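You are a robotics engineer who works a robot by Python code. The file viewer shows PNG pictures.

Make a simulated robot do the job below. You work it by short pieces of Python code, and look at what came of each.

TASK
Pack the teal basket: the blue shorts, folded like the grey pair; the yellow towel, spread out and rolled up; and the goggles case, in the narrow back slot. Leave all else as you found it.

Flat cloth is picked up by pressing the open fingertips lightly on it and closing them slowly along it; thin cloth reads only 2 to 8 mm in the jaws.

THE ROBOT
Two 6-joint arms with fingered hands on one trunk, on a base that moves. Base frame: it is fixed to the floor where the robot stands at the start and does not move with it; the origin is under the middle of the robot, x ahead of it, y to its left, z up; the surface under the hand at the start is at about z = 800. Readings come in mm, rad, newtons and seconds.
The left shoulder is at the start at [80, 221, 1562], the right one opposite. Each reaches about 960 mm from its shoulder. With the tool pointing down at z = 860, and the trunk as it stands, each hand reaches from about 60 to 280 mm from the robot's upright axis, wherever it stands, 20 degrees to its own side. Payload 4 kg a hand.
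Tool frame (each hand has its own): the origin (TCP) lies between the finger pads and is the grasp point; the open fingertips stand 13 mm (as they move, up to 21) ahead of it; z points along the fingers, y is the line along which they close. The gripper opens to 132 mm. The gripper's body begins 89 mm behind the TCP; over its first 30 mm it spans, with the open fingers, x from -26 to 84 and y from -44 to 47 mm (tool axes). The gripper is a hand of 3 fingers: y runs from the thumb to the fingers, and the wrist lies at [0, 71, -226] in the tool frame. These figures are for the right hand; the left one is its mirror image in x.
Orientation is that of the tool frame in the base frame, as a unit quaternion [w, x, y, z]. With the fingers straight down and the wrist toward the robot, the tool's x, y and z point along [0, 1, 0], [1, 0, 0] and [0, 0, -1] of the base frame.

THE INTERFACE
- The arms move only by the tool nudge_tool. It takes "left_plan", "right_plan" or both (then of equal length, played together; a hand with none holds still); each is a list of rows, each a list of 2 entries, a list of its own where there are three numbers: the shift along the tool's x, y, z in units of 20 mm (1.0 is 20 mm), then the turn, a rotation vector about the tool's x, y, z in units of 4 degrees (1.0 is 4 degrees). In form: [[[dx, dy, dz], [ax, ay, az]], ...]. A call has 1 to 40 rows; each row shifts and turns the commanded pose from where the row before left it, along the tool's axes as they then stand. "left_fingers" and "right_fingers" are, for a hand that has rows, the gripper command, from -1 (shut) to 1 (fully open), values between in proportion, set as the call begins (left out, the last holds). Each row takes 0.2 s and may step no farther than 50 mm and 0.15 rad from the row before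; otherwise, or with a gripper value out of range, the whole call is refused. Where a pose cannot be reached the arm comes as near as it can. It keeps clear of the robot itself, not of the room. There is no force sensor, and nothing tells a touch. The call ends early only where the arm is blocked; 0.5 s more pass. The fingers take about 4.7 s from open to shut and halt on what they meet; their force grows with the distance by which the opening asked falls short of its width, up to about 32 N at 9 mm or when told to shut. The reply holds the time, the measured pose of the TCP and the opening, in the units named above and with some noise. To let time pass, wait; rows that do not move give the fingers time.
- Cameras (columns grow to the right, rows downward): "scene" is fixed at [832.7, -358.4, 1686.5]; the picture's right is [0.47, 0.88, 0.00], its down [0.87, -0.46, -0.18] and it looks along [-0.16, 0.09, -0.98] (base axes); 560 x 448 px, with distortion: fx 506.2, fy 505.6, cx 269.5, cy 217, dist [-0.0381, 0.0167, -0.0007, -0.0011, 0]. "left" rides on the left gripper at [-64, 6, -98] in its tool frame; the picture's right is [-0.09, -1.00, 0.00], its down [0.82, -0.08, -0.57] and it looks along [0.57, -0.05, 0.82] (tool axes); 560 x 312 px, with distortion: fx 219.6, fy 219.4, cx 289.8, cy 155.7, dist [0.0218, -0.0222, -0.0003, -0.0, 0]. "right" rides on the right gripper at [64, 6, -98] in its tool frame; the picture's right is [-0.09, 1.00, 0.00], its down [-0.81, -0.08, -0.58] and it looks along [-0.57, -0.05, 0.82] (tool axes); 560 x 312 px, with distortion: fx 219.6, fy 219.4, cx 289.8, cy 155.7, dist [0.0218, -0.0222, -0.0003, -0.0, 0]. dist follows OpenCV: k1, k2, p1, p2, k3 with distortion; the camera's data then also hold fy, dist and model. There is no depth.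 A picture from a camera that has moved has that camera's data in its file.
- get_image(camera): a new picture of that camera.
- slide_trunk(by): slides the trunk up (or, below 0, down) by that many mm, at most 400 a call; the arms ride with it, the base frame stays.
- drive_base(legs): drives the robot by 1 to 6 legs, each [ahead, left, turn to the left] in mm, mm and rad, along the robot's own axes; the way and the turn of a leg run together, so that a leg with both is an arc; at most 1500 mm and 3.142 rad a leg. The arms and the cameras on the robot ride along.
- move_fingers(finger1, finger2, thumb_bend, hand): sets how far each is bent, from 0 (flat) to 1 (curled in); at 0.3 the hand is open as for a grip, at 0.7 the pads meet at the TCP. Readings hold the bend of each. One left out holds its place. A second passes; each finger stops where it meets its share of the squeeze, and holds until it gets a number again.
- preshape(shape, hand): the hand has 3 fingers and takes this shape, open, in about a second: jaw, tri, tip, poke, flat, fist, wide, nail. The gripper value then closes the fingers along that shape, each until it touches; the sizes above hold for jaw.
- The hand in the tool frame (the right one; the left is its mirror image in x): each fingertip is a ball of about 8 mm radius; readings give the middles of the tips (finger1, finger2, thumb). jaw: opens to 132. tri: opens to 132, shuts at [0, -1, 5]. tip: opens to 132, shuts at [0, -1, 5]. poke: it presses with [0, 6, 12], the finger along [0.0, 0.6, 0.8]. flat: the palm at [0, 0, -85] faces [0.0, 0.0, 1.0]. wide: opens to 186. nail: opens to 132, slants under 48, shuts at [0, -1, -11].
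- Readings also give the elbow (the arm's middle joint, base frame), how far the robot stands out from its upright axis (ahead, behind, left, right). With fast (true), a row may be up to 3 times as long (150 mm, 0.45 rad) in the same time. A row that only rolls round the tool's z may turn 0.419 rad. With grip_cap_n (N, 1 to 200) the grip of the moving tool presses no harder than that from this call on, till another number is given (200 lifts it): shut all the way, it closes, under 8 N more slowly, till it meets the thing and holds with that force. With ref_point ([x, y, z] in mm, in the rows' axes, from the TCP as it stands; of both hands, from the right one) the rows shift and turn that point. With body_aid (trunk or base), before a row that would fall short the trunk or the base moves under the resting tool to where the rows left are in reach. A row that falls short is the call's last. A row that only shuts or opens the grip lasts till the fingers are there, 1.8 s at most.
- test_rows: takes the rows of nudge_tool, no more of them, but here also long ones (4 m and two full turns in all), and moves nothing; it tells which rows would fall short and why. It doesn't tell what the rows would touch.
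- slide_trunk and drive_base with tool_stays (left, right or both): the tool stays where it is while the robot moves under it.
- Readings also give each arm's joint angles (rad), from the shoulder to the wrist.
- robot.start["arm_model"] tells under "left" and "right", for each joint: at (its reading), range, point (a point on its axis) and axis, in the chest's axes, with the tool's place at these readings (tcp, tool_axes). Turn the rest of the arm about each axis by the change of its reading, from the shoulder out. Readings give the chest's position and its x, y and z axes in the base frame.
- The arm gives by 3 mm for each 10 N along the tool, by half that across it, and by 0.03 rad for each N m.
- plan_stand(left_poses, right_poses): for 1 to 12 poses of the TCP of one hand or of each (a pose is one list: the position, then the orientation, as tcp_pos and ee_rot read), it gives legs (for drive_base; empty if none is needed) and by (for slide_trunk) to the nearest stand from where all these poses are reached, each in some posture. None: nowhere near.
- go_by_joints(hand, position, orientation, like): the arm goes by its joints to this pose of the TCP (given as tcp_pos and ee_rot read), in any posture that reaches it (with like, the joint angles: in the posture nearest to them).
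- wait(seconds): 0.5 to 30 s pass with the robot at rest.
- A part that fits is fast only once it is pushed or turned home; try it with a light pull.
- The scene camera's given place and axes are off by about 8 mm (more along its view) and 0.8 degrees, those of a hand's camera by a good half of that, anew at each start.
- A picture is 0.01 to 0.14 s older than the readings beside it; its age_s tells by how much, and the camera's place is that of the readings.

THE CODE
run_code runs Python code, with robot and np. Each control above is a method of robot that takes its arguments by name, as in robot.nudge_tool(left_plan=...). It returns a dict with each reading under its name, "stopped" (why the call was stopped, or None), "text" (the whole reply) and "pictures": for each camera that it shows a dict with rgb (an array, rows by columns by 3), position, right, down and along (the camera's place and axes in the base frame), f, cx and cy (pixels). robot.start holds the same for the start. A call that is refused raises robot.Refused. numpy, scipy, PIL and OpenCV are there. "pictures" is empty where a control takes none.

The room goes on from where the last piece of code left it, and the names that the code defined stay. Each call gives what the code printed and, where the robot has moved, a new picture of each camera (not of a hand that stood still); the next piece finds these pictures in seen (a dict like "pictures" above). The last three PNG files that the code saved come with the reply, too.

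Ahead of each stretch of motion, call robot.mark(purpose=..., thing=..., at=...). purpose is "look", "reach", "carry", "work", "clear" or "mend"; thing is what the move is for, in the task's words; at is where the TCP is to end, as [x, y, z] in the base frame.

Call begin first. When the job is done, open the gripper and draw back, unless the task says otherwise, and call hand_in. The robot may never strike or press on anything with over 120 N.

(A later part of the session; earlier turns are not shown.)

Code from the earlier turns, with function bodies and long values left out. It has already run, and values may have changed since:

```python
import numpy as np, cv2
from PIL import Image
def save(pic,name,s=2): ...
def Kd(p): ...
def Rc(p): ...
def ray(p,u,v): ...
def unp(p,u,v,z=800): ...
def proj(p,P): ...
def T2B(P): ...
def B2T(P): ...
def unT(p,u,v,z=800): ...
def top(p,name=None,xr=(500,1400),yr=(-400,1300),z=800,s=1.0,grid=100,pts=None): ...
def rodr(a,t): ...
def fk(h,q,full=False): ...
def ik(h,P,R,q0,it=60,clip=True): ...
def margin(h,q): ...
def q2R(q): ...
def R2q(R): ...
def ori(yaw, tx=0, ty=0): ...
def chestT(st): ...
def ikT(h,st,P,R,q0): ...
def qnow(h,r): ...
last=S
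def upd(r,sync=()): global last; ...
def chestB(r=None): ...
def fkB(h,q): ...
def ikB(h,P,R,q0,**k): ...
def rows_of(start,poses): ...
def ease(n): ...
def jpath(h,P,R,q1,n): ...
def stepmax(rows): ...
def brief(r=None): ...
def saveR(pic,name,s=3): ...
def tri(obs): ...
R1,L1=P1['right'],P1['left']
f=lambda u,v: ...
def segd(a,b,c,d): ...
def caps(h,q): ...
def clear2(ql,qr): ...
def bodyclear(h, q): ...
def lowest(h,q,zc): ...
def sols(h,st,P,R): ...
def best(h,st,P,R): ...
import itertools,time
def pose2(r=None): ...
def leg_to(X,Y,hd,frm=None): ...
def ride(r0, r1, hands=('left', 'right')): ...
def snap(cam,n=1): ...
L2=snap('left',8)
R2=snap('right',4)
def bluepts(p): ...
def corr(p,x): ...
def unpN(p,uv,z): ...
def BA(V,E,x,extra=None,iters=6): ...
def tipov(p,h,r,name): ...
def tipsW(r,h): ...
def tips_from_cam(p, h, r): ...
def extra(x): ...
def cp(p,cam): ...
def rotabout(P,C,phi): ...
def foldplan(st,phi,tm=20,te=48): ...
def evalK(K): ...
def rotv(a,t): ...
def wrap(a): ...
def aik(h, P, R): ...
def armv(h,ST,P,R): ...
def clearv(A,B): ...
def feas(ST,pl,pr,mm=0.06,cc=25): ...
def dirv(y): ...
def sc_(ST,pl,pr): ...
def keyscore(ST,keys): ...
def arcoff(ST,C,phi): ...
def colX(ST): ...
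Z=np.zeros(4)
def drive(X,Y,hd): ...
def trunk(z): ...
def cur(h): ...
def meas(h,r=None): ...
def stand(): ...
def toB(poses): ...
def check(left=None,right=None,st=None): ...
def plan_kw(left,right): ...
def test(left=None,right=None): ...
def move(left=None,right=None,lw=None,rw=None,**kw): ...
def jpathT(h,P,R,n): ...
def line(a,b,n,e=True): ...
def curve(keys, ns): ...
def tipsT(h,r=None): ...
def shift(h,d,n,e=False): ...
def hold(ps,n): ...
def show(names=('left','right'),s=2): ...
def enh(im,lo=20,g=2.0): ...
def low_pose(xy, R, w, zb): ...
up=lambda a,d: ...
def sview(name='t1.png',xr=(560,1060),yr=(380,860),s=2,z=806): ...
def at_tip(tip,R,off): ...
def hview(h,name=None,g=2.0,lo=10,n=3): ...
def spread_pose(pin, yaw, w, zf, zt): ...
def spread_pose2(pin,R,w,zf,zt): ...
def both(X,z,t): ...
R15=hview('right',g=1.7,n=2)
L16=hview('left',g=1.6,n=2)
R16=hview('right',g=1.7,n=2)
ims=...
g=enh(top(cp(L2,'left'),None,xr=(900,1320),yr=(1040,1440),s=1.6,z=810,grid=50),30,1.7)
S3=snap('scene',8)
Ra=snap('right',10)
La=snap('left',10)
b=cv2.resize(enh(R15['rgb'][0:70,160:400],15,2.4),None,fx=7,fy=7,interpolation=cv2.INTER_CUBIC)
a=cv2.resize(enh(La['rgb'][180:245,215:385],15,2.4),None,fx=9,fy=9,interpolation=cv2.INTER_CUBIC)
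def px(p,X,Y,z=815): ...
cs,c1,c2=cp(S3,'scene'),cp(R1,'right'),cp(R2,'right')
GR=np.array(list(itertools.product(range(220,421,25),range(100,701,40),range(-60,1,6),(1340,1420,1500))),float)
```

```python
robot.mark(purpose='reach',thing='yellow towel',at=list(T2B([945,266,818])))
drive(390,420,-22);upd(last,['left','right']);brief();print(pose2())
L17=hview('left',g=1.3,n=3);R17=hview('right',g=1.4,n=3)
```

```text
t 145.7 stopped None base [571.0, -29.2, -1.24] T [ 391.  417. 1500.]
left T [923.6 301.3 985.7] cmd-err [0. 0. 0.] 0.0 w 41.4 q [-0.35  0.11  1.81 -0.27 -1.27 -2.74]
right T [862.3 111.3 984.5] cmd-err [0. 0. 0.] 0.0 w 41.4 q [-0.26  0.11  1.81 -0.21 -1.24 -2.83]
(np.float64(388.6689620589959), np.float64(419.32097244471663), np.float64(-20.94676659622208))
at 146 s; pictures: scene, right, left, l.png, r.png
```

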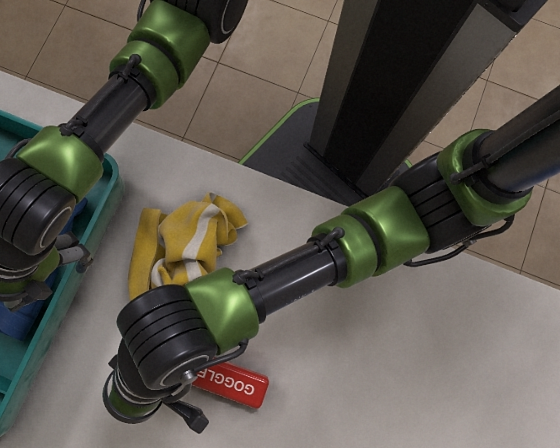

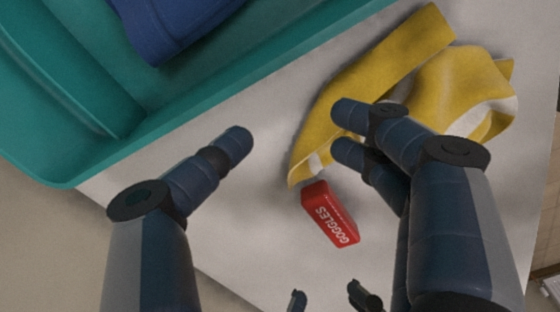

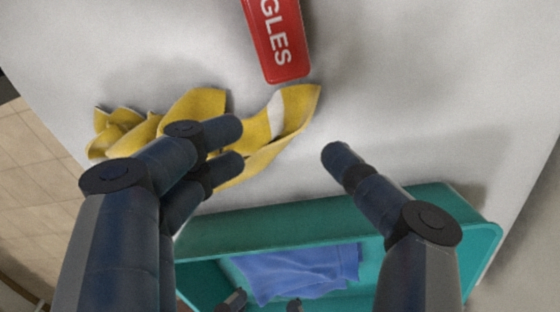

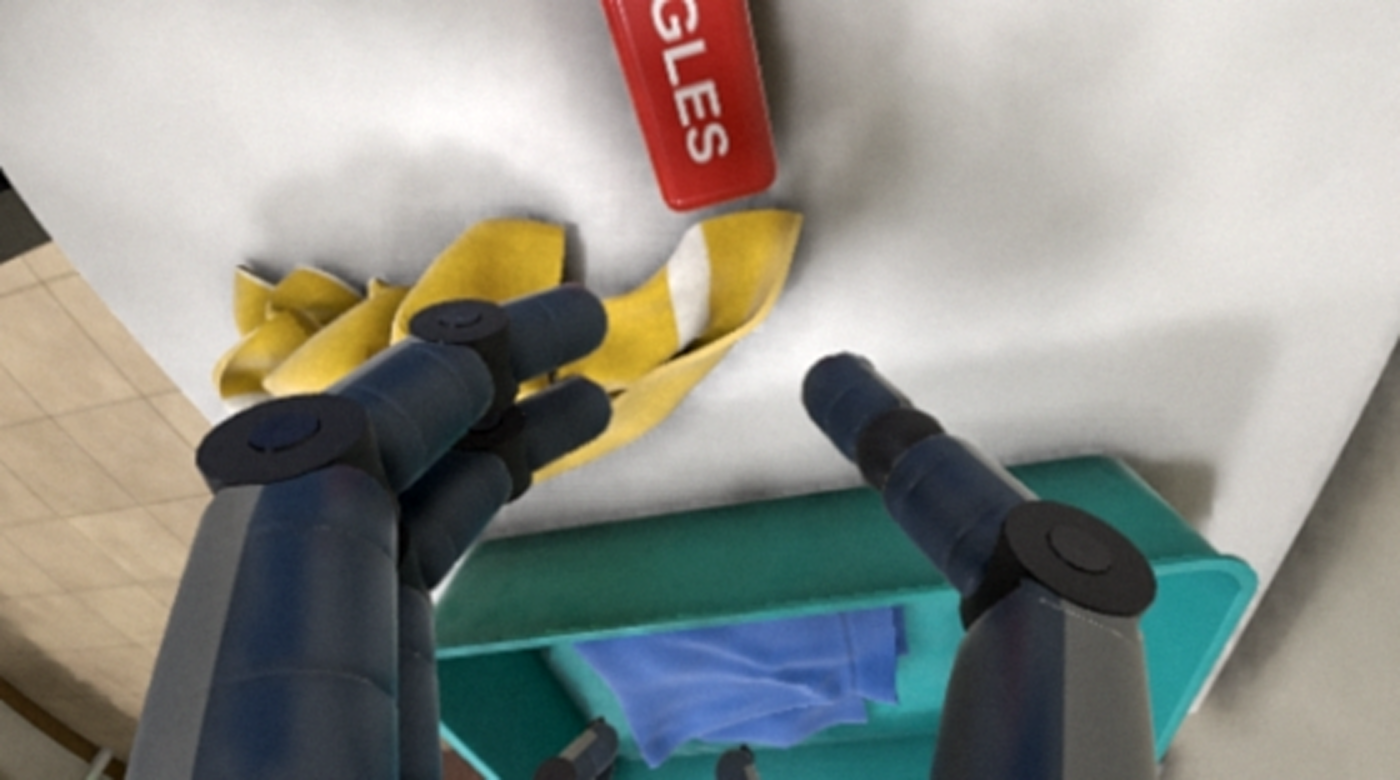

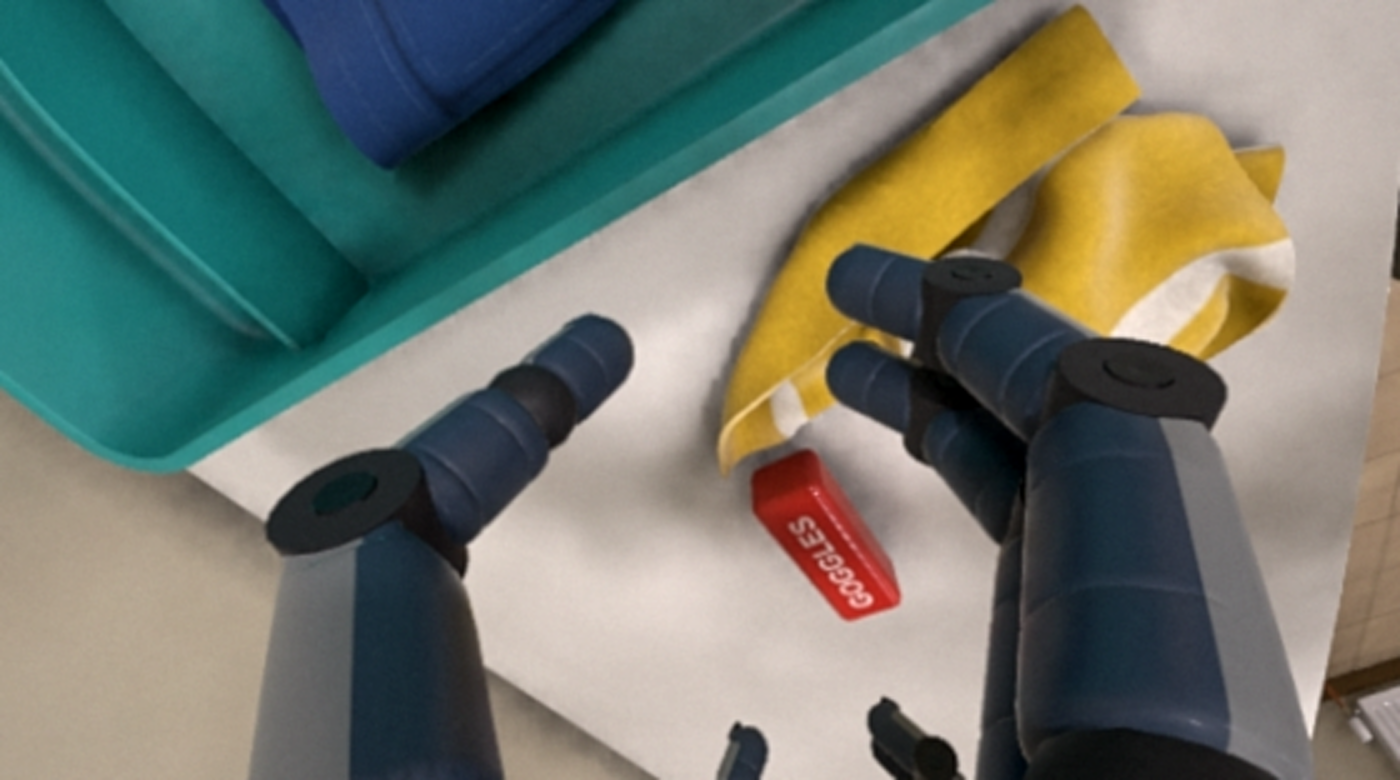

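```python
edge=[(962,282),(950,253),(935,232),(900,220),(850,202),(800,186),(760,181),(730,168),(703,160)]
def epi(ps,pts,pv,box,s=6,zs=(800,810,820,830,840,850,860),g=1.3):
    u0,v0,u1,v1=box; im=cv2.resize(enh(pv['rgb'][v0:v1,u0:u1],10,g),None,fx=s,fy=s,interpolation=cv2.INTER_CUBIC)
    for X,Y in pts:
        uv=px(ps,X,Y)
        for k,z in enumerate(zs):
            q=proj(pv,unp(ps,*uv,z))[0]; c=((255,0,0),(0,0,0),(0,0,255),(0,160,0),(255,0,255),(0,200,200),(255,255,255))[k%7]
            cv2.circle(im,(int((q[0]-u0+.5)*s),int((q[1]-v0+.5)*s)),2,c,-1)
    return im
Image.fromarray(epi(cs,edge,cp(R17,'right'),(270,0,490,200))).save('t1.png')
Image.fromarray(epi(cs,edge,cp(L17,'left'),(190,70,340,200),8)).save('t2.png')
Image.fromarray(epi(cs,edge,c1,(150,50,280,180),8)).save('t3.png')
```

```text
at 146 s; pictures: t1.png, t2.png, t3.png
```

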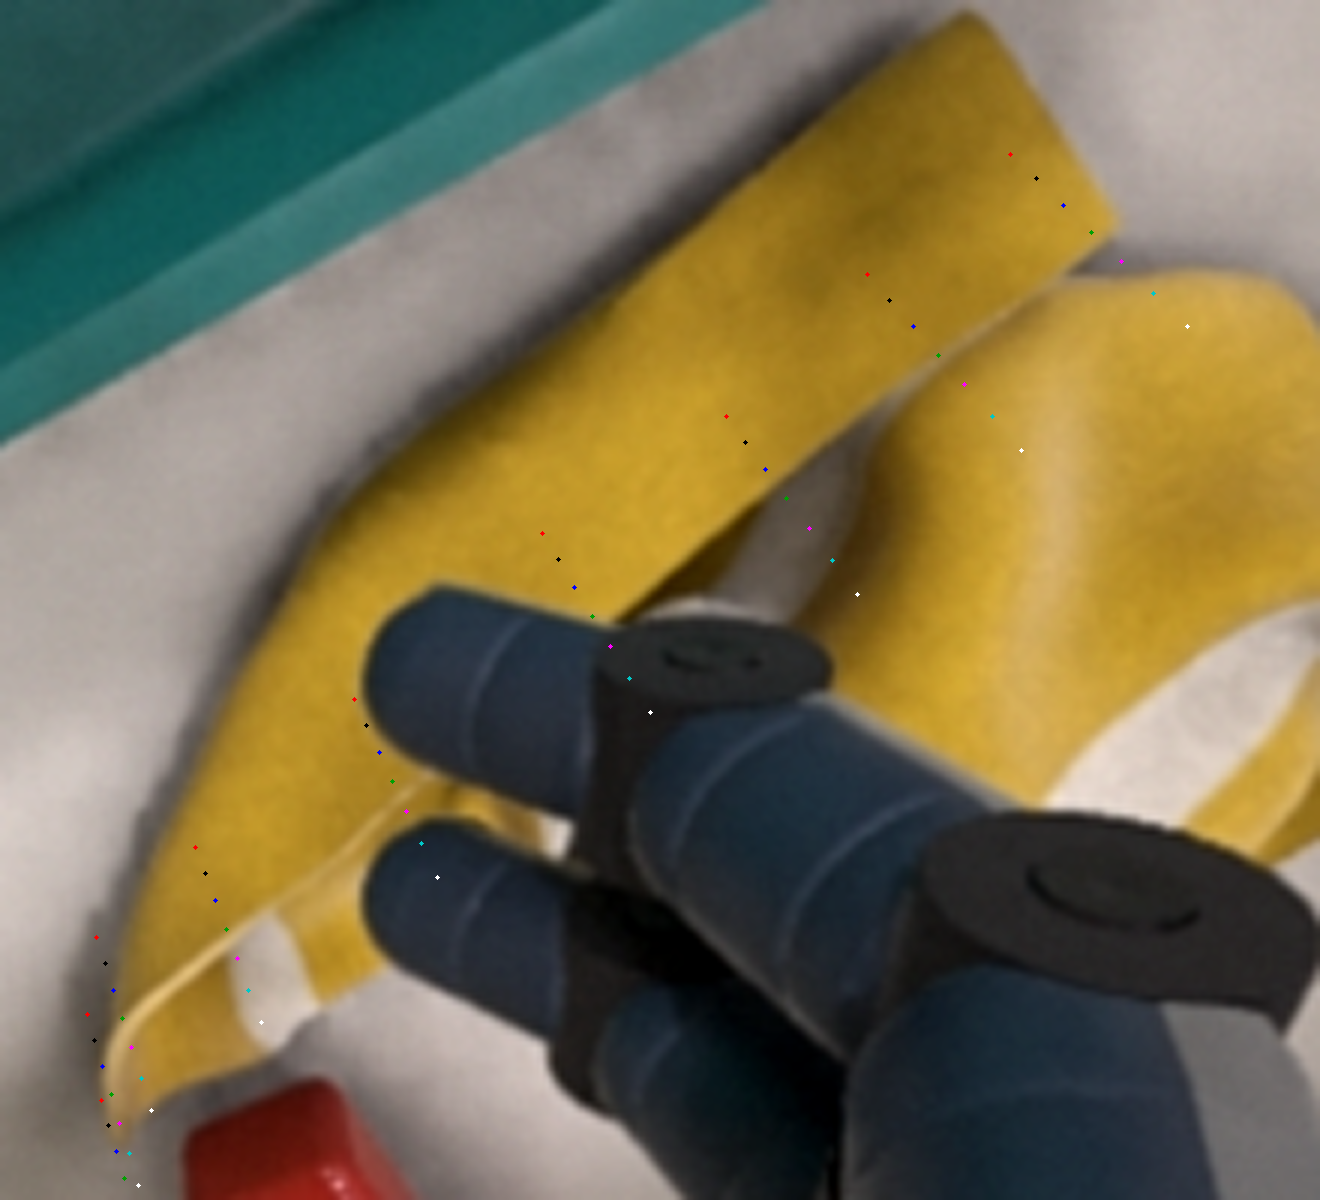

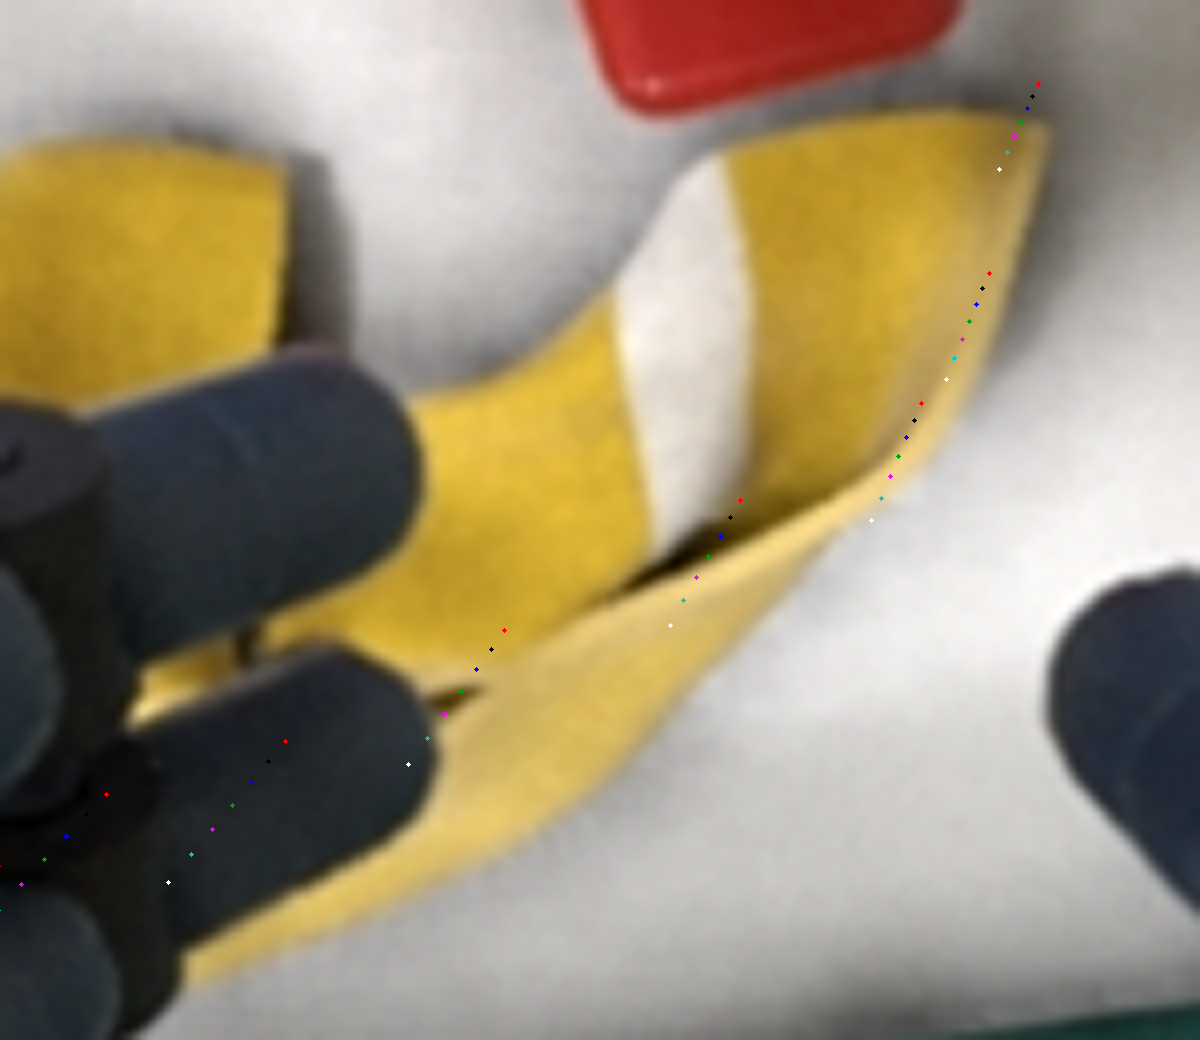

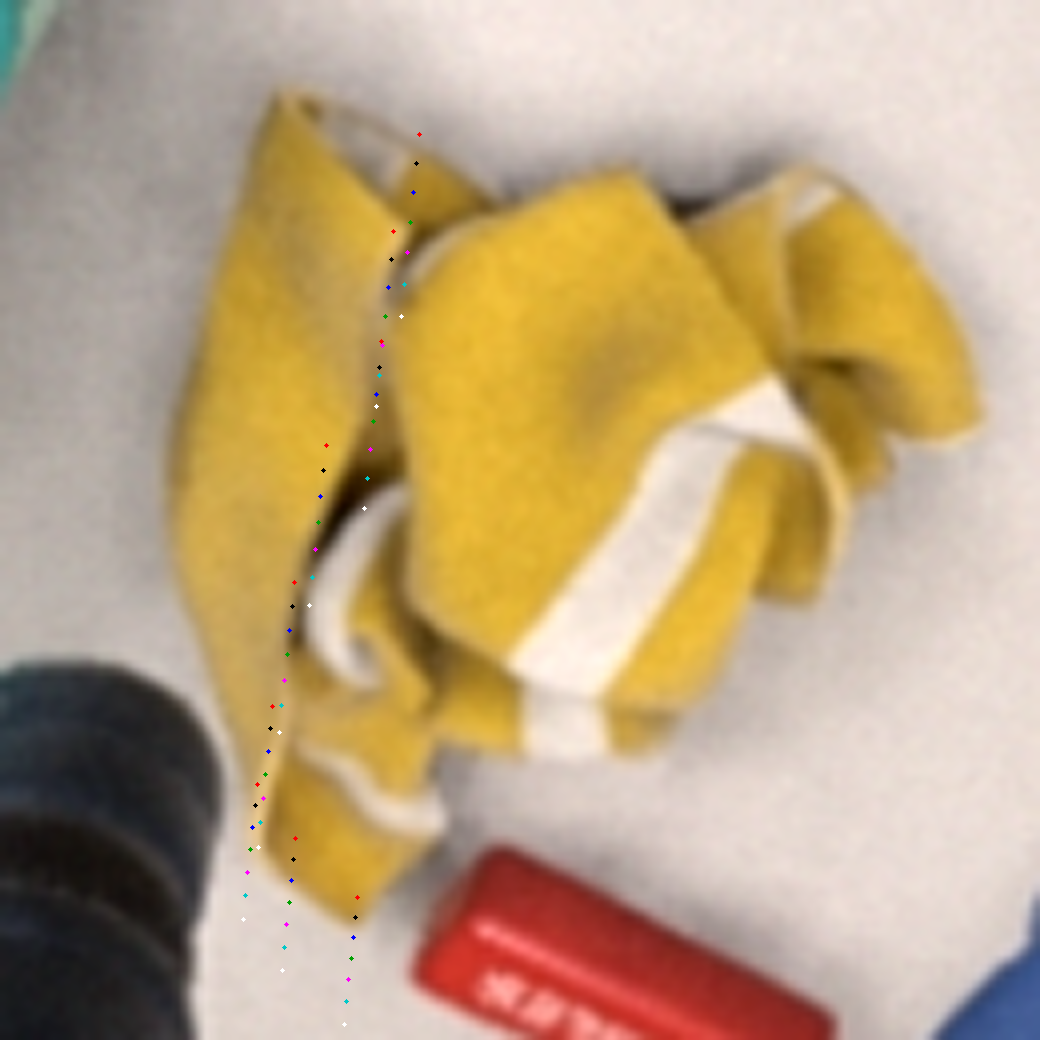

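```python
gA=(np.array([951,256,816.5]),ori(165));gB=(np.array([713,149,821.5]),ori(135))
pl=curve([cur('left'),up(gA,[0,0,48])],[14]);pr=curve([cur('right'),up(gB,[20,0,110]),up(gB,[0,0,52])],[10,4])
check(pl+[gA],pr+[gB]);test(pl,pr)
move(pl,pr,lw=36,rw=32);brief()
L18=hview('left',g=1.3,n=3);R18=hview('right',g=1.4,n=3)
def tipsat(pose,w): return np.array([pose[0]+pose[1]@np.array(v) for v in([12,8+w/2,4.6],[-12,8+w/2,4.6],[0,-9-w/2,3.8])])
a=top(cp(L18,'left'),None,xr=(880,1020),yr=(190,330),z=818,s=4,grid=50,pts=tipsat(gA,36))
b=top(cp(R18,'right'),None,xr=(650,790),yr=(80,220),z=825,s=4,grid=50,pts=tipsat(gB,32))
Image.fromarray(enh(np.hstack([a,b]),10,1.3)).save('t1.png')
```

```text
15 rows arms clear 14@1 | left margin 0.28@0 body 89 low 980 dq 0.20 step [48.0, 0.003] | right margin 0.21@0 body 53 low 985 dq 0.17 step [52.0, 0.037]
every row is in reach
t 149.0 stopped None base [571.1, -29.2, -1.24] T [ 391.  419. 1500.]
left T [951.5 257.4 863.9] cmd-err [ 0.5  1.4 -0.6] 0.1 w 36.9 q [-0.39  0.24  1.28 -0.4  -0.93 -2.5 ]
right T [713.7 149.9 873.5] cmd-err [0.7 0.9 0. ] 0.3 w 32.5 q [-0.43 -0.28  1.87 -0.56 -1.14 -2.18]
at 149 s; pictures: scene, right, left, l.png, r.png, t1.png
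```

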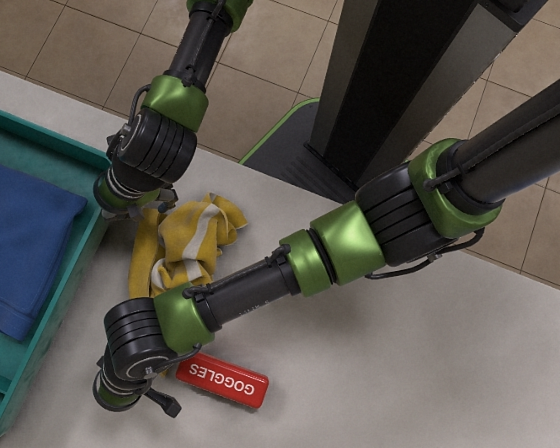

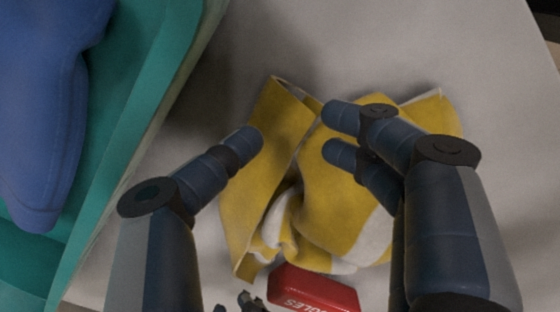

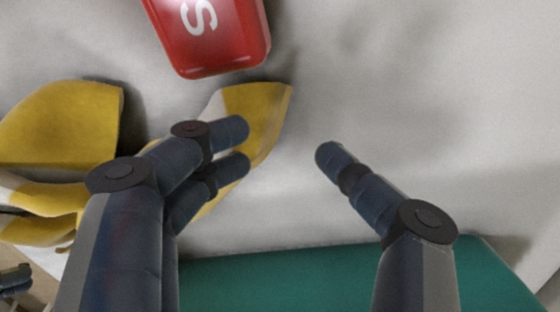

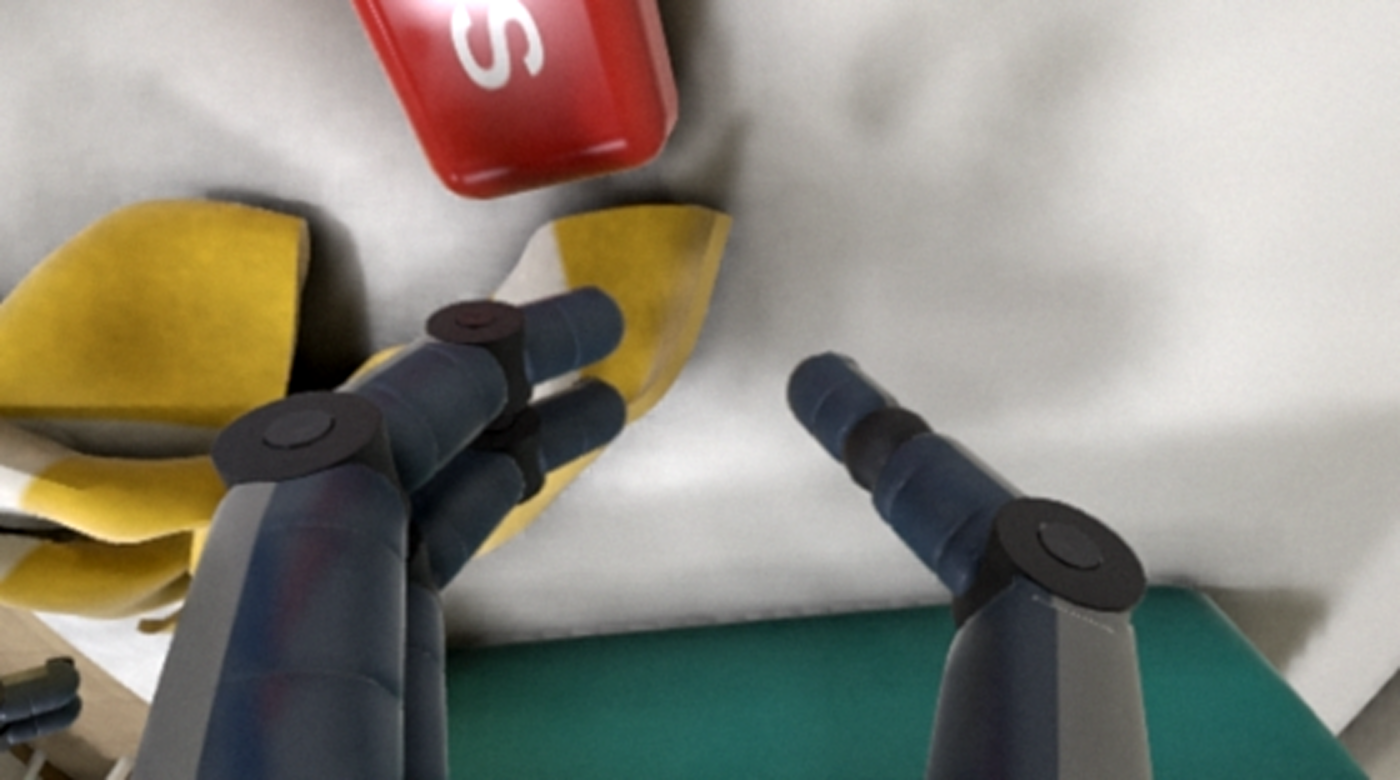

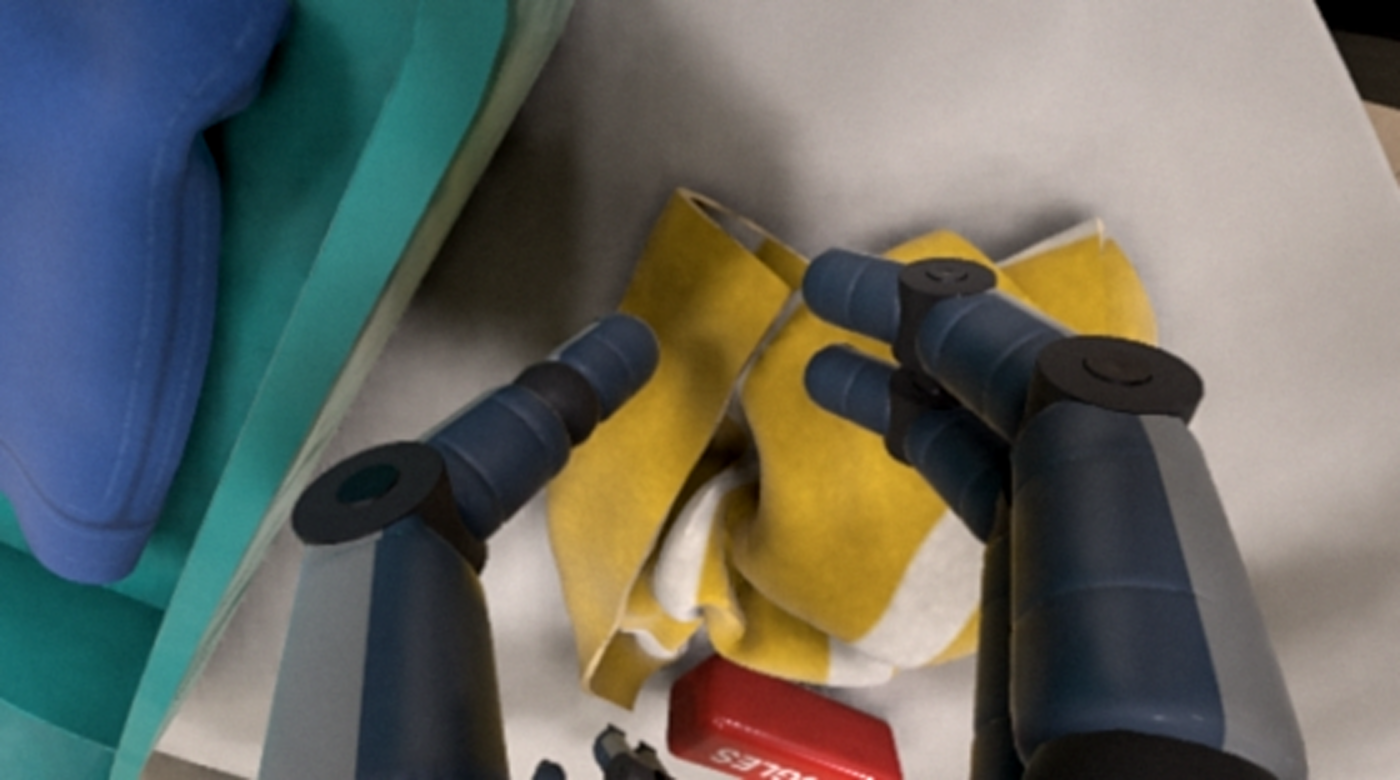

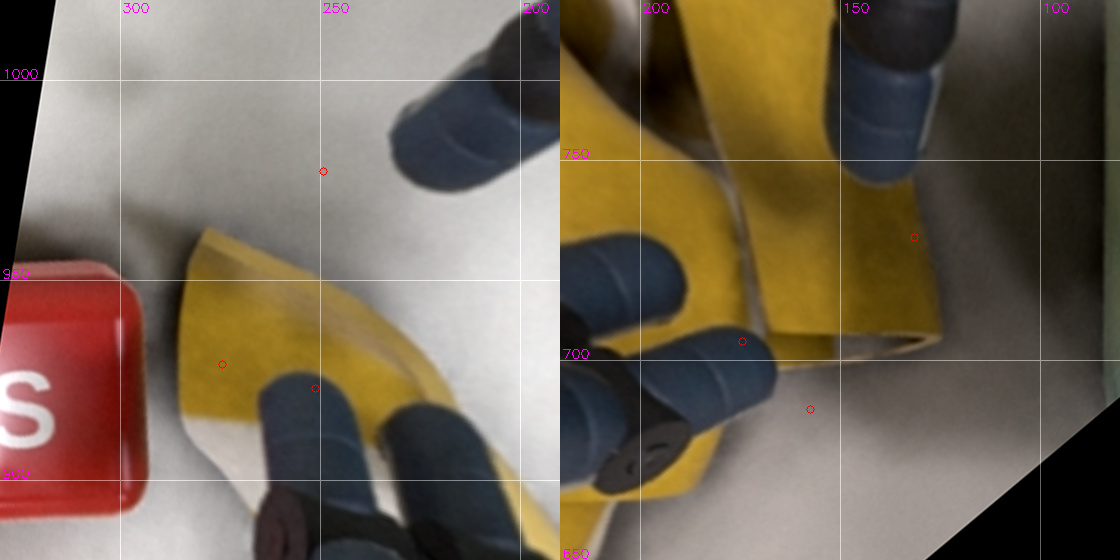

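```python
upd(last,['left','right'])
gA=(np.array([952,258,816.5]),ori(165));gB=(np.array([718,149,821.5]),ori(135))
pl=hold(line(cur('left'),gA,6),2);pr=curve([cur('right'),up(gB,[-12,-1,10]),up(gB,[-8,-1,1]),gB],[4,2,2])
check(pl,pr);move(pl,pr);brief()
R19=hview('right','r0.png',g=1.5,n=2)
```

```text
8 rows arms clear 82@7 | left margin 0.51@0 body 118 low 980 dq 0.04 step [9.7, 0.0] | right margin 0.73@0 body 62 low 985 dq 0.04 step [14.1, 0.001]
t 151.0 stopped None base [571.1, -29.2, -1.24] T [ 391.  419. 1500.]
left T [951.8 256.7 817.7] cmd-err [-0.2 -1.3  1.2] 0.3 w 35.9 q [-0.39  0.28  1.09 -0.45 -0.78 -2.42]
right T [716.9 148.7 821.5] cmd-err [-1.1 -0.3 -0. ] 0.4 w 32.5 q [-0.42 -0.24  1.69 -0.6  -1.03 -2.1 ]
at 151 s; pictures: scene, right, left, r0.png
```

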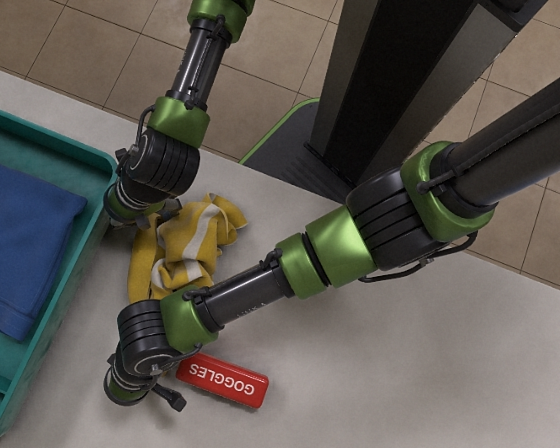

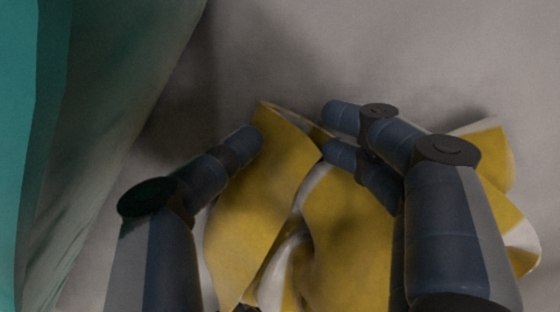

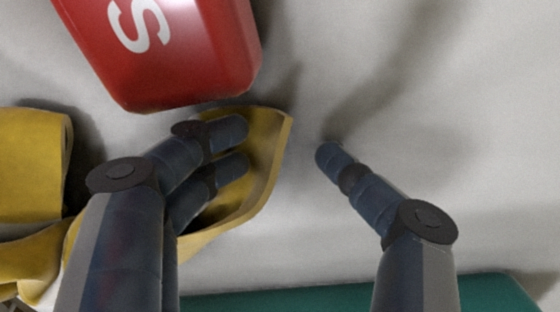

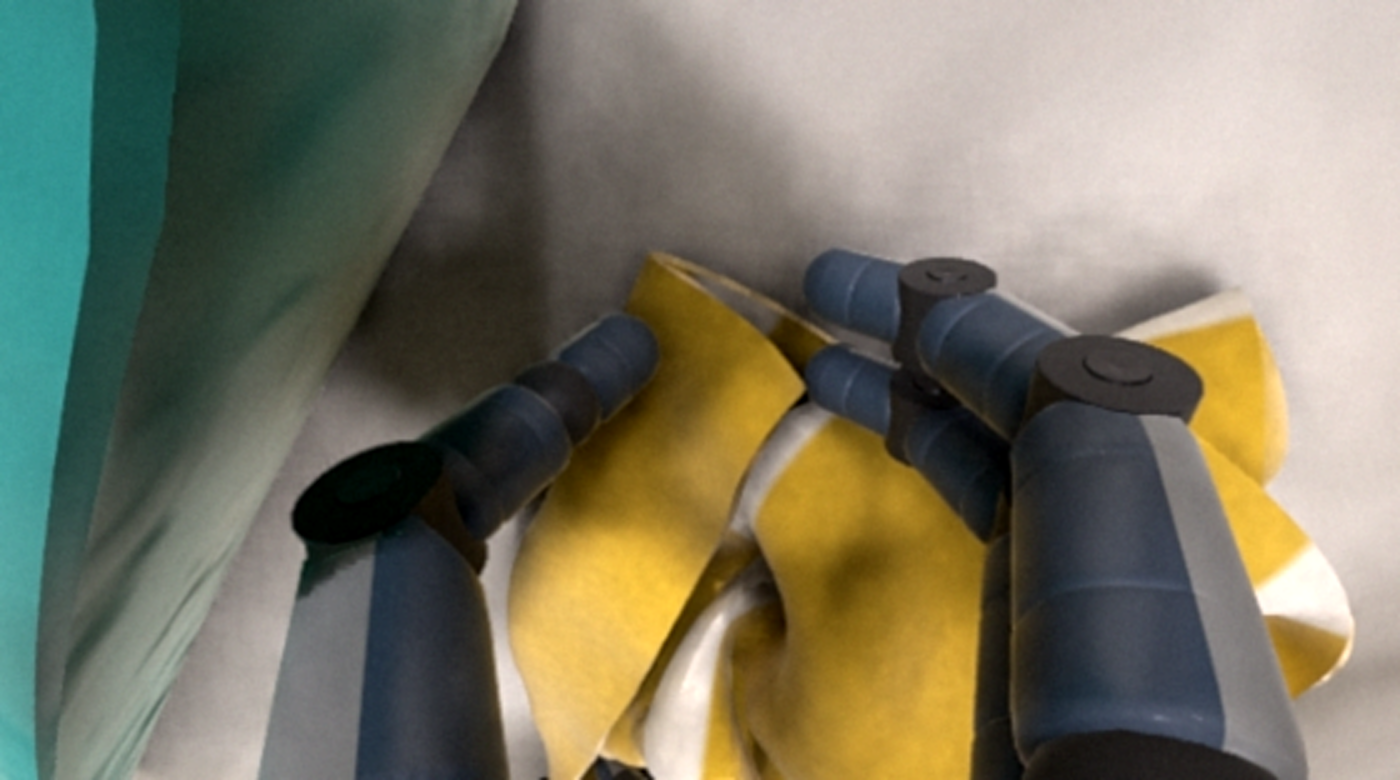

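```python
move([cur('left')]*8,[cur('right')]*8,lw=0,rw=0);brief()
for h in('left','right'): print(last[h+'_fingertips'])
hview('left',g=1.3,n=2);hview('right',g=1.5,n=2);
```

```text
t 153.7 stopped None base [571.1, -29.2, -1.24] T [ 391.  419. 1500.]
left T [951.1 256.7 818. ] cmd-err [-0.9 -1.3  1.5] 0.3 w 0.0 q [-0.39  0.28  1.1  -0.45 -0.78 -2.42]
right T [717.4 149.  822. ] cmd-err [-0.6  0.   0.5] 0.3 w 0.0 q [-0.42 -0.24  1.69 -0.6  -1.03 -2.1 ]
[[-12.5, 7.4, 6.1], [11.3, 8.1, 5.8], [0.1, -9.0, 5.2]]
[[12.0, 1.5, 3.8], [-11.5, 3.7, 5.4], [0.0, -6.5, 4.6]]
at 154 s; pictures: scene, right, left, l.png, r.png
```

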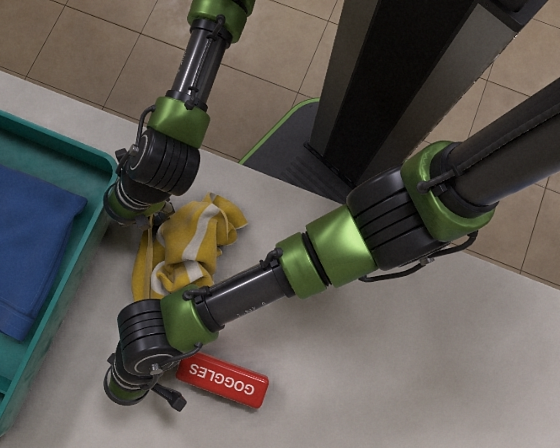

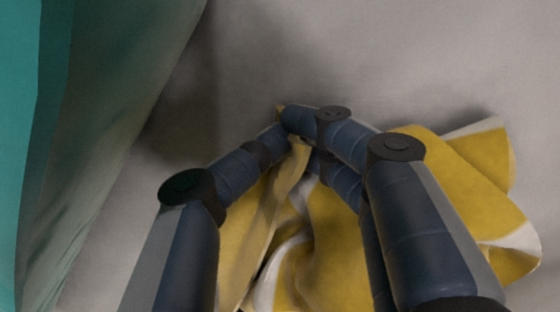

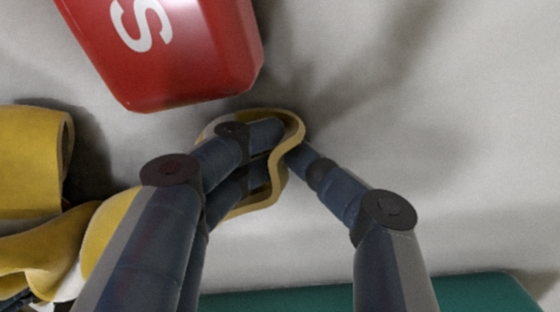

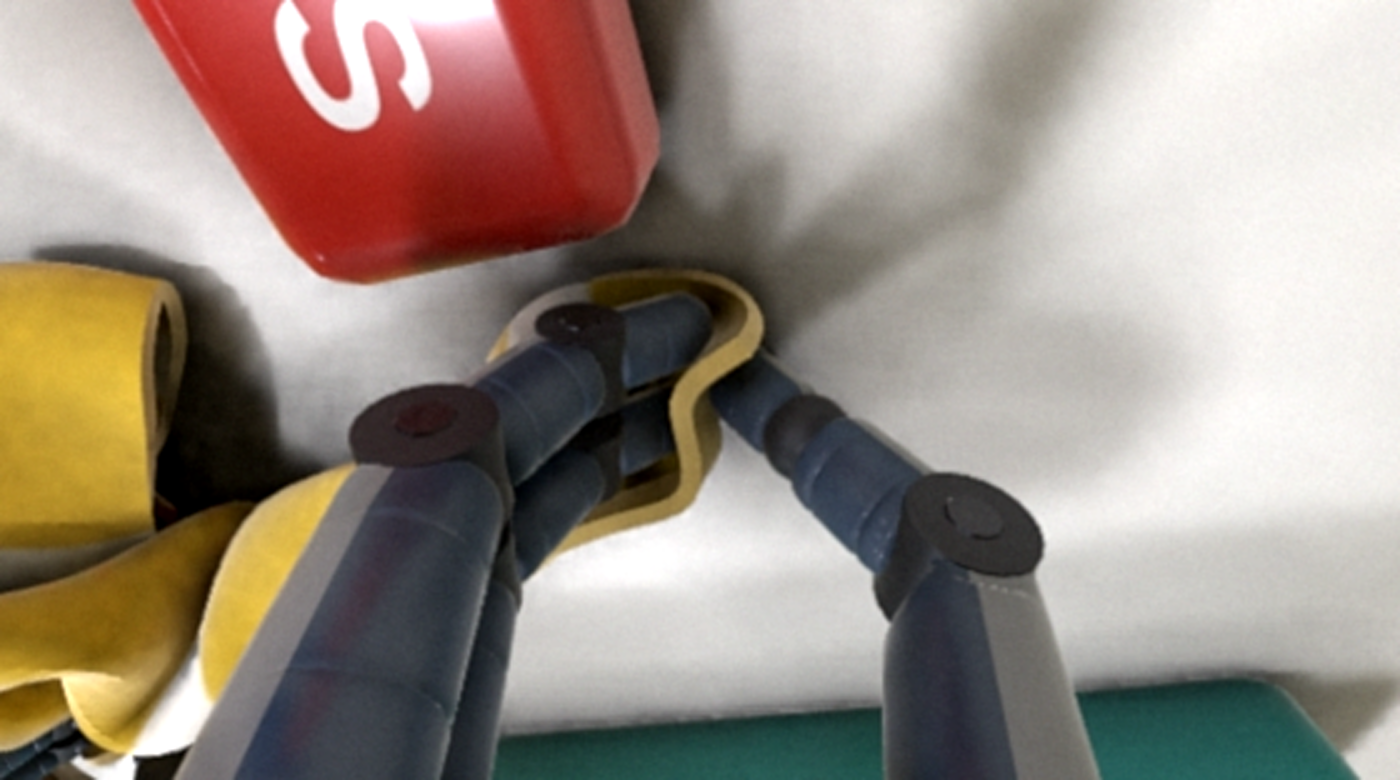

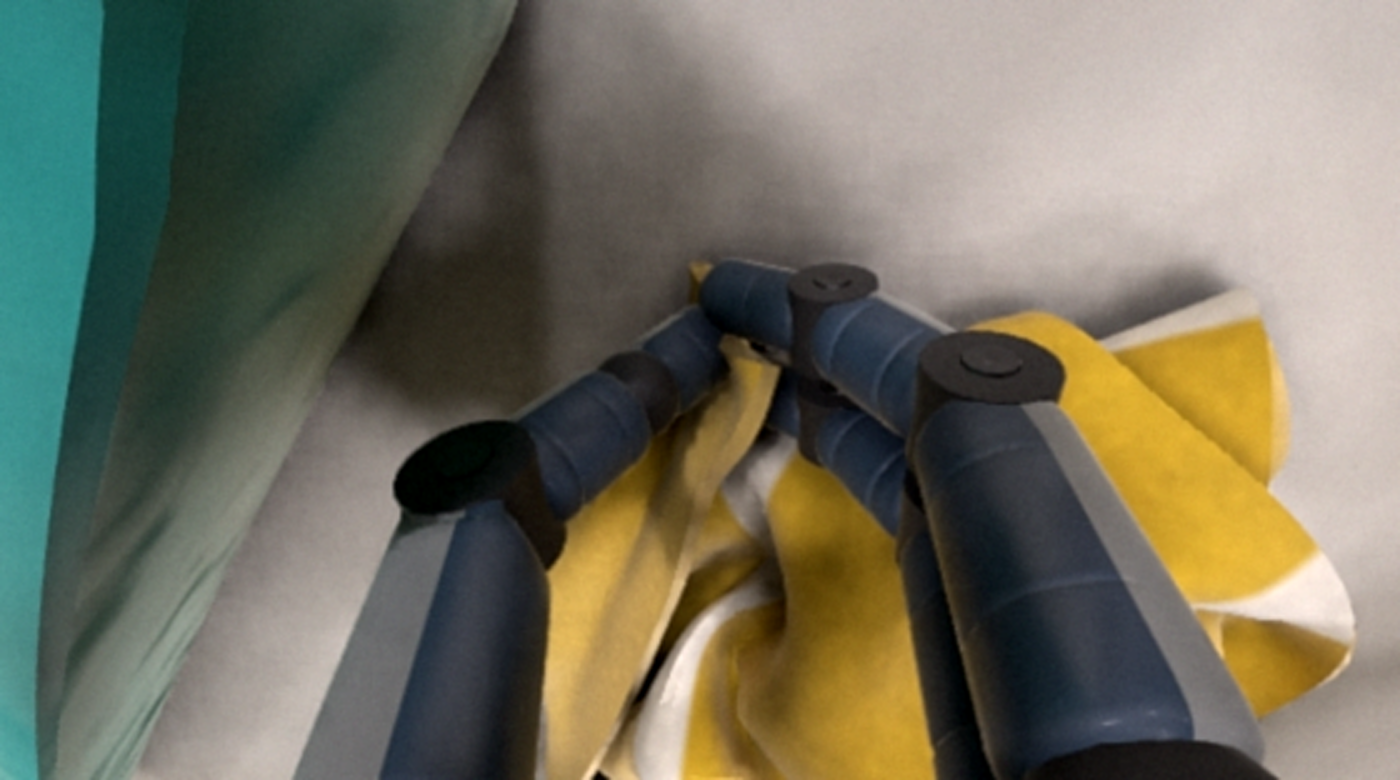

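```python
robot.mark(purpose='work',thing='yellow towel',at=list(T2B([930,280,960])))
pl=curve([cur('left'),([948,255,875],ori(165)),([935,272,960],ori(168))],[6,7]);pr=curve([cur('right'),([719,152,878],ori(135)),([728,138,960],ori(141))],[6,7])
check(pl,pr);move(pl,pr);brief()
hview('left',g=1.3,n=2);hview('right',g=1.5,n=2);
```

```text
13 rows arms clear 64@12 | left margin 0.44@12 body 101 low 988 dq 0.05 step [14.0, 0.007] | right margin 0.48@12 body 61 low 993 dq 0.04 step [13.3, 0.015]
t 157.0 stopped None base [571.1, -29.2, -1.24] T [ 391.  419. 1500.]
left T [935.2 272.  960. ] cmd-err [0.2 0.  0. ] 0.3 w 0.0 q [-0.4   0.18  1.64 -0.36 -1.23 -2.57]
right T [727.6 138.3 959.7] cmd-err [-0.4  0.3 -0.3] 0.4 w 0.0 q [-0.36 -0.24  2.09 -0.43 -1.31 -2.48]
at 157 s; pictures: scene, right, left, l.png, r.png
```

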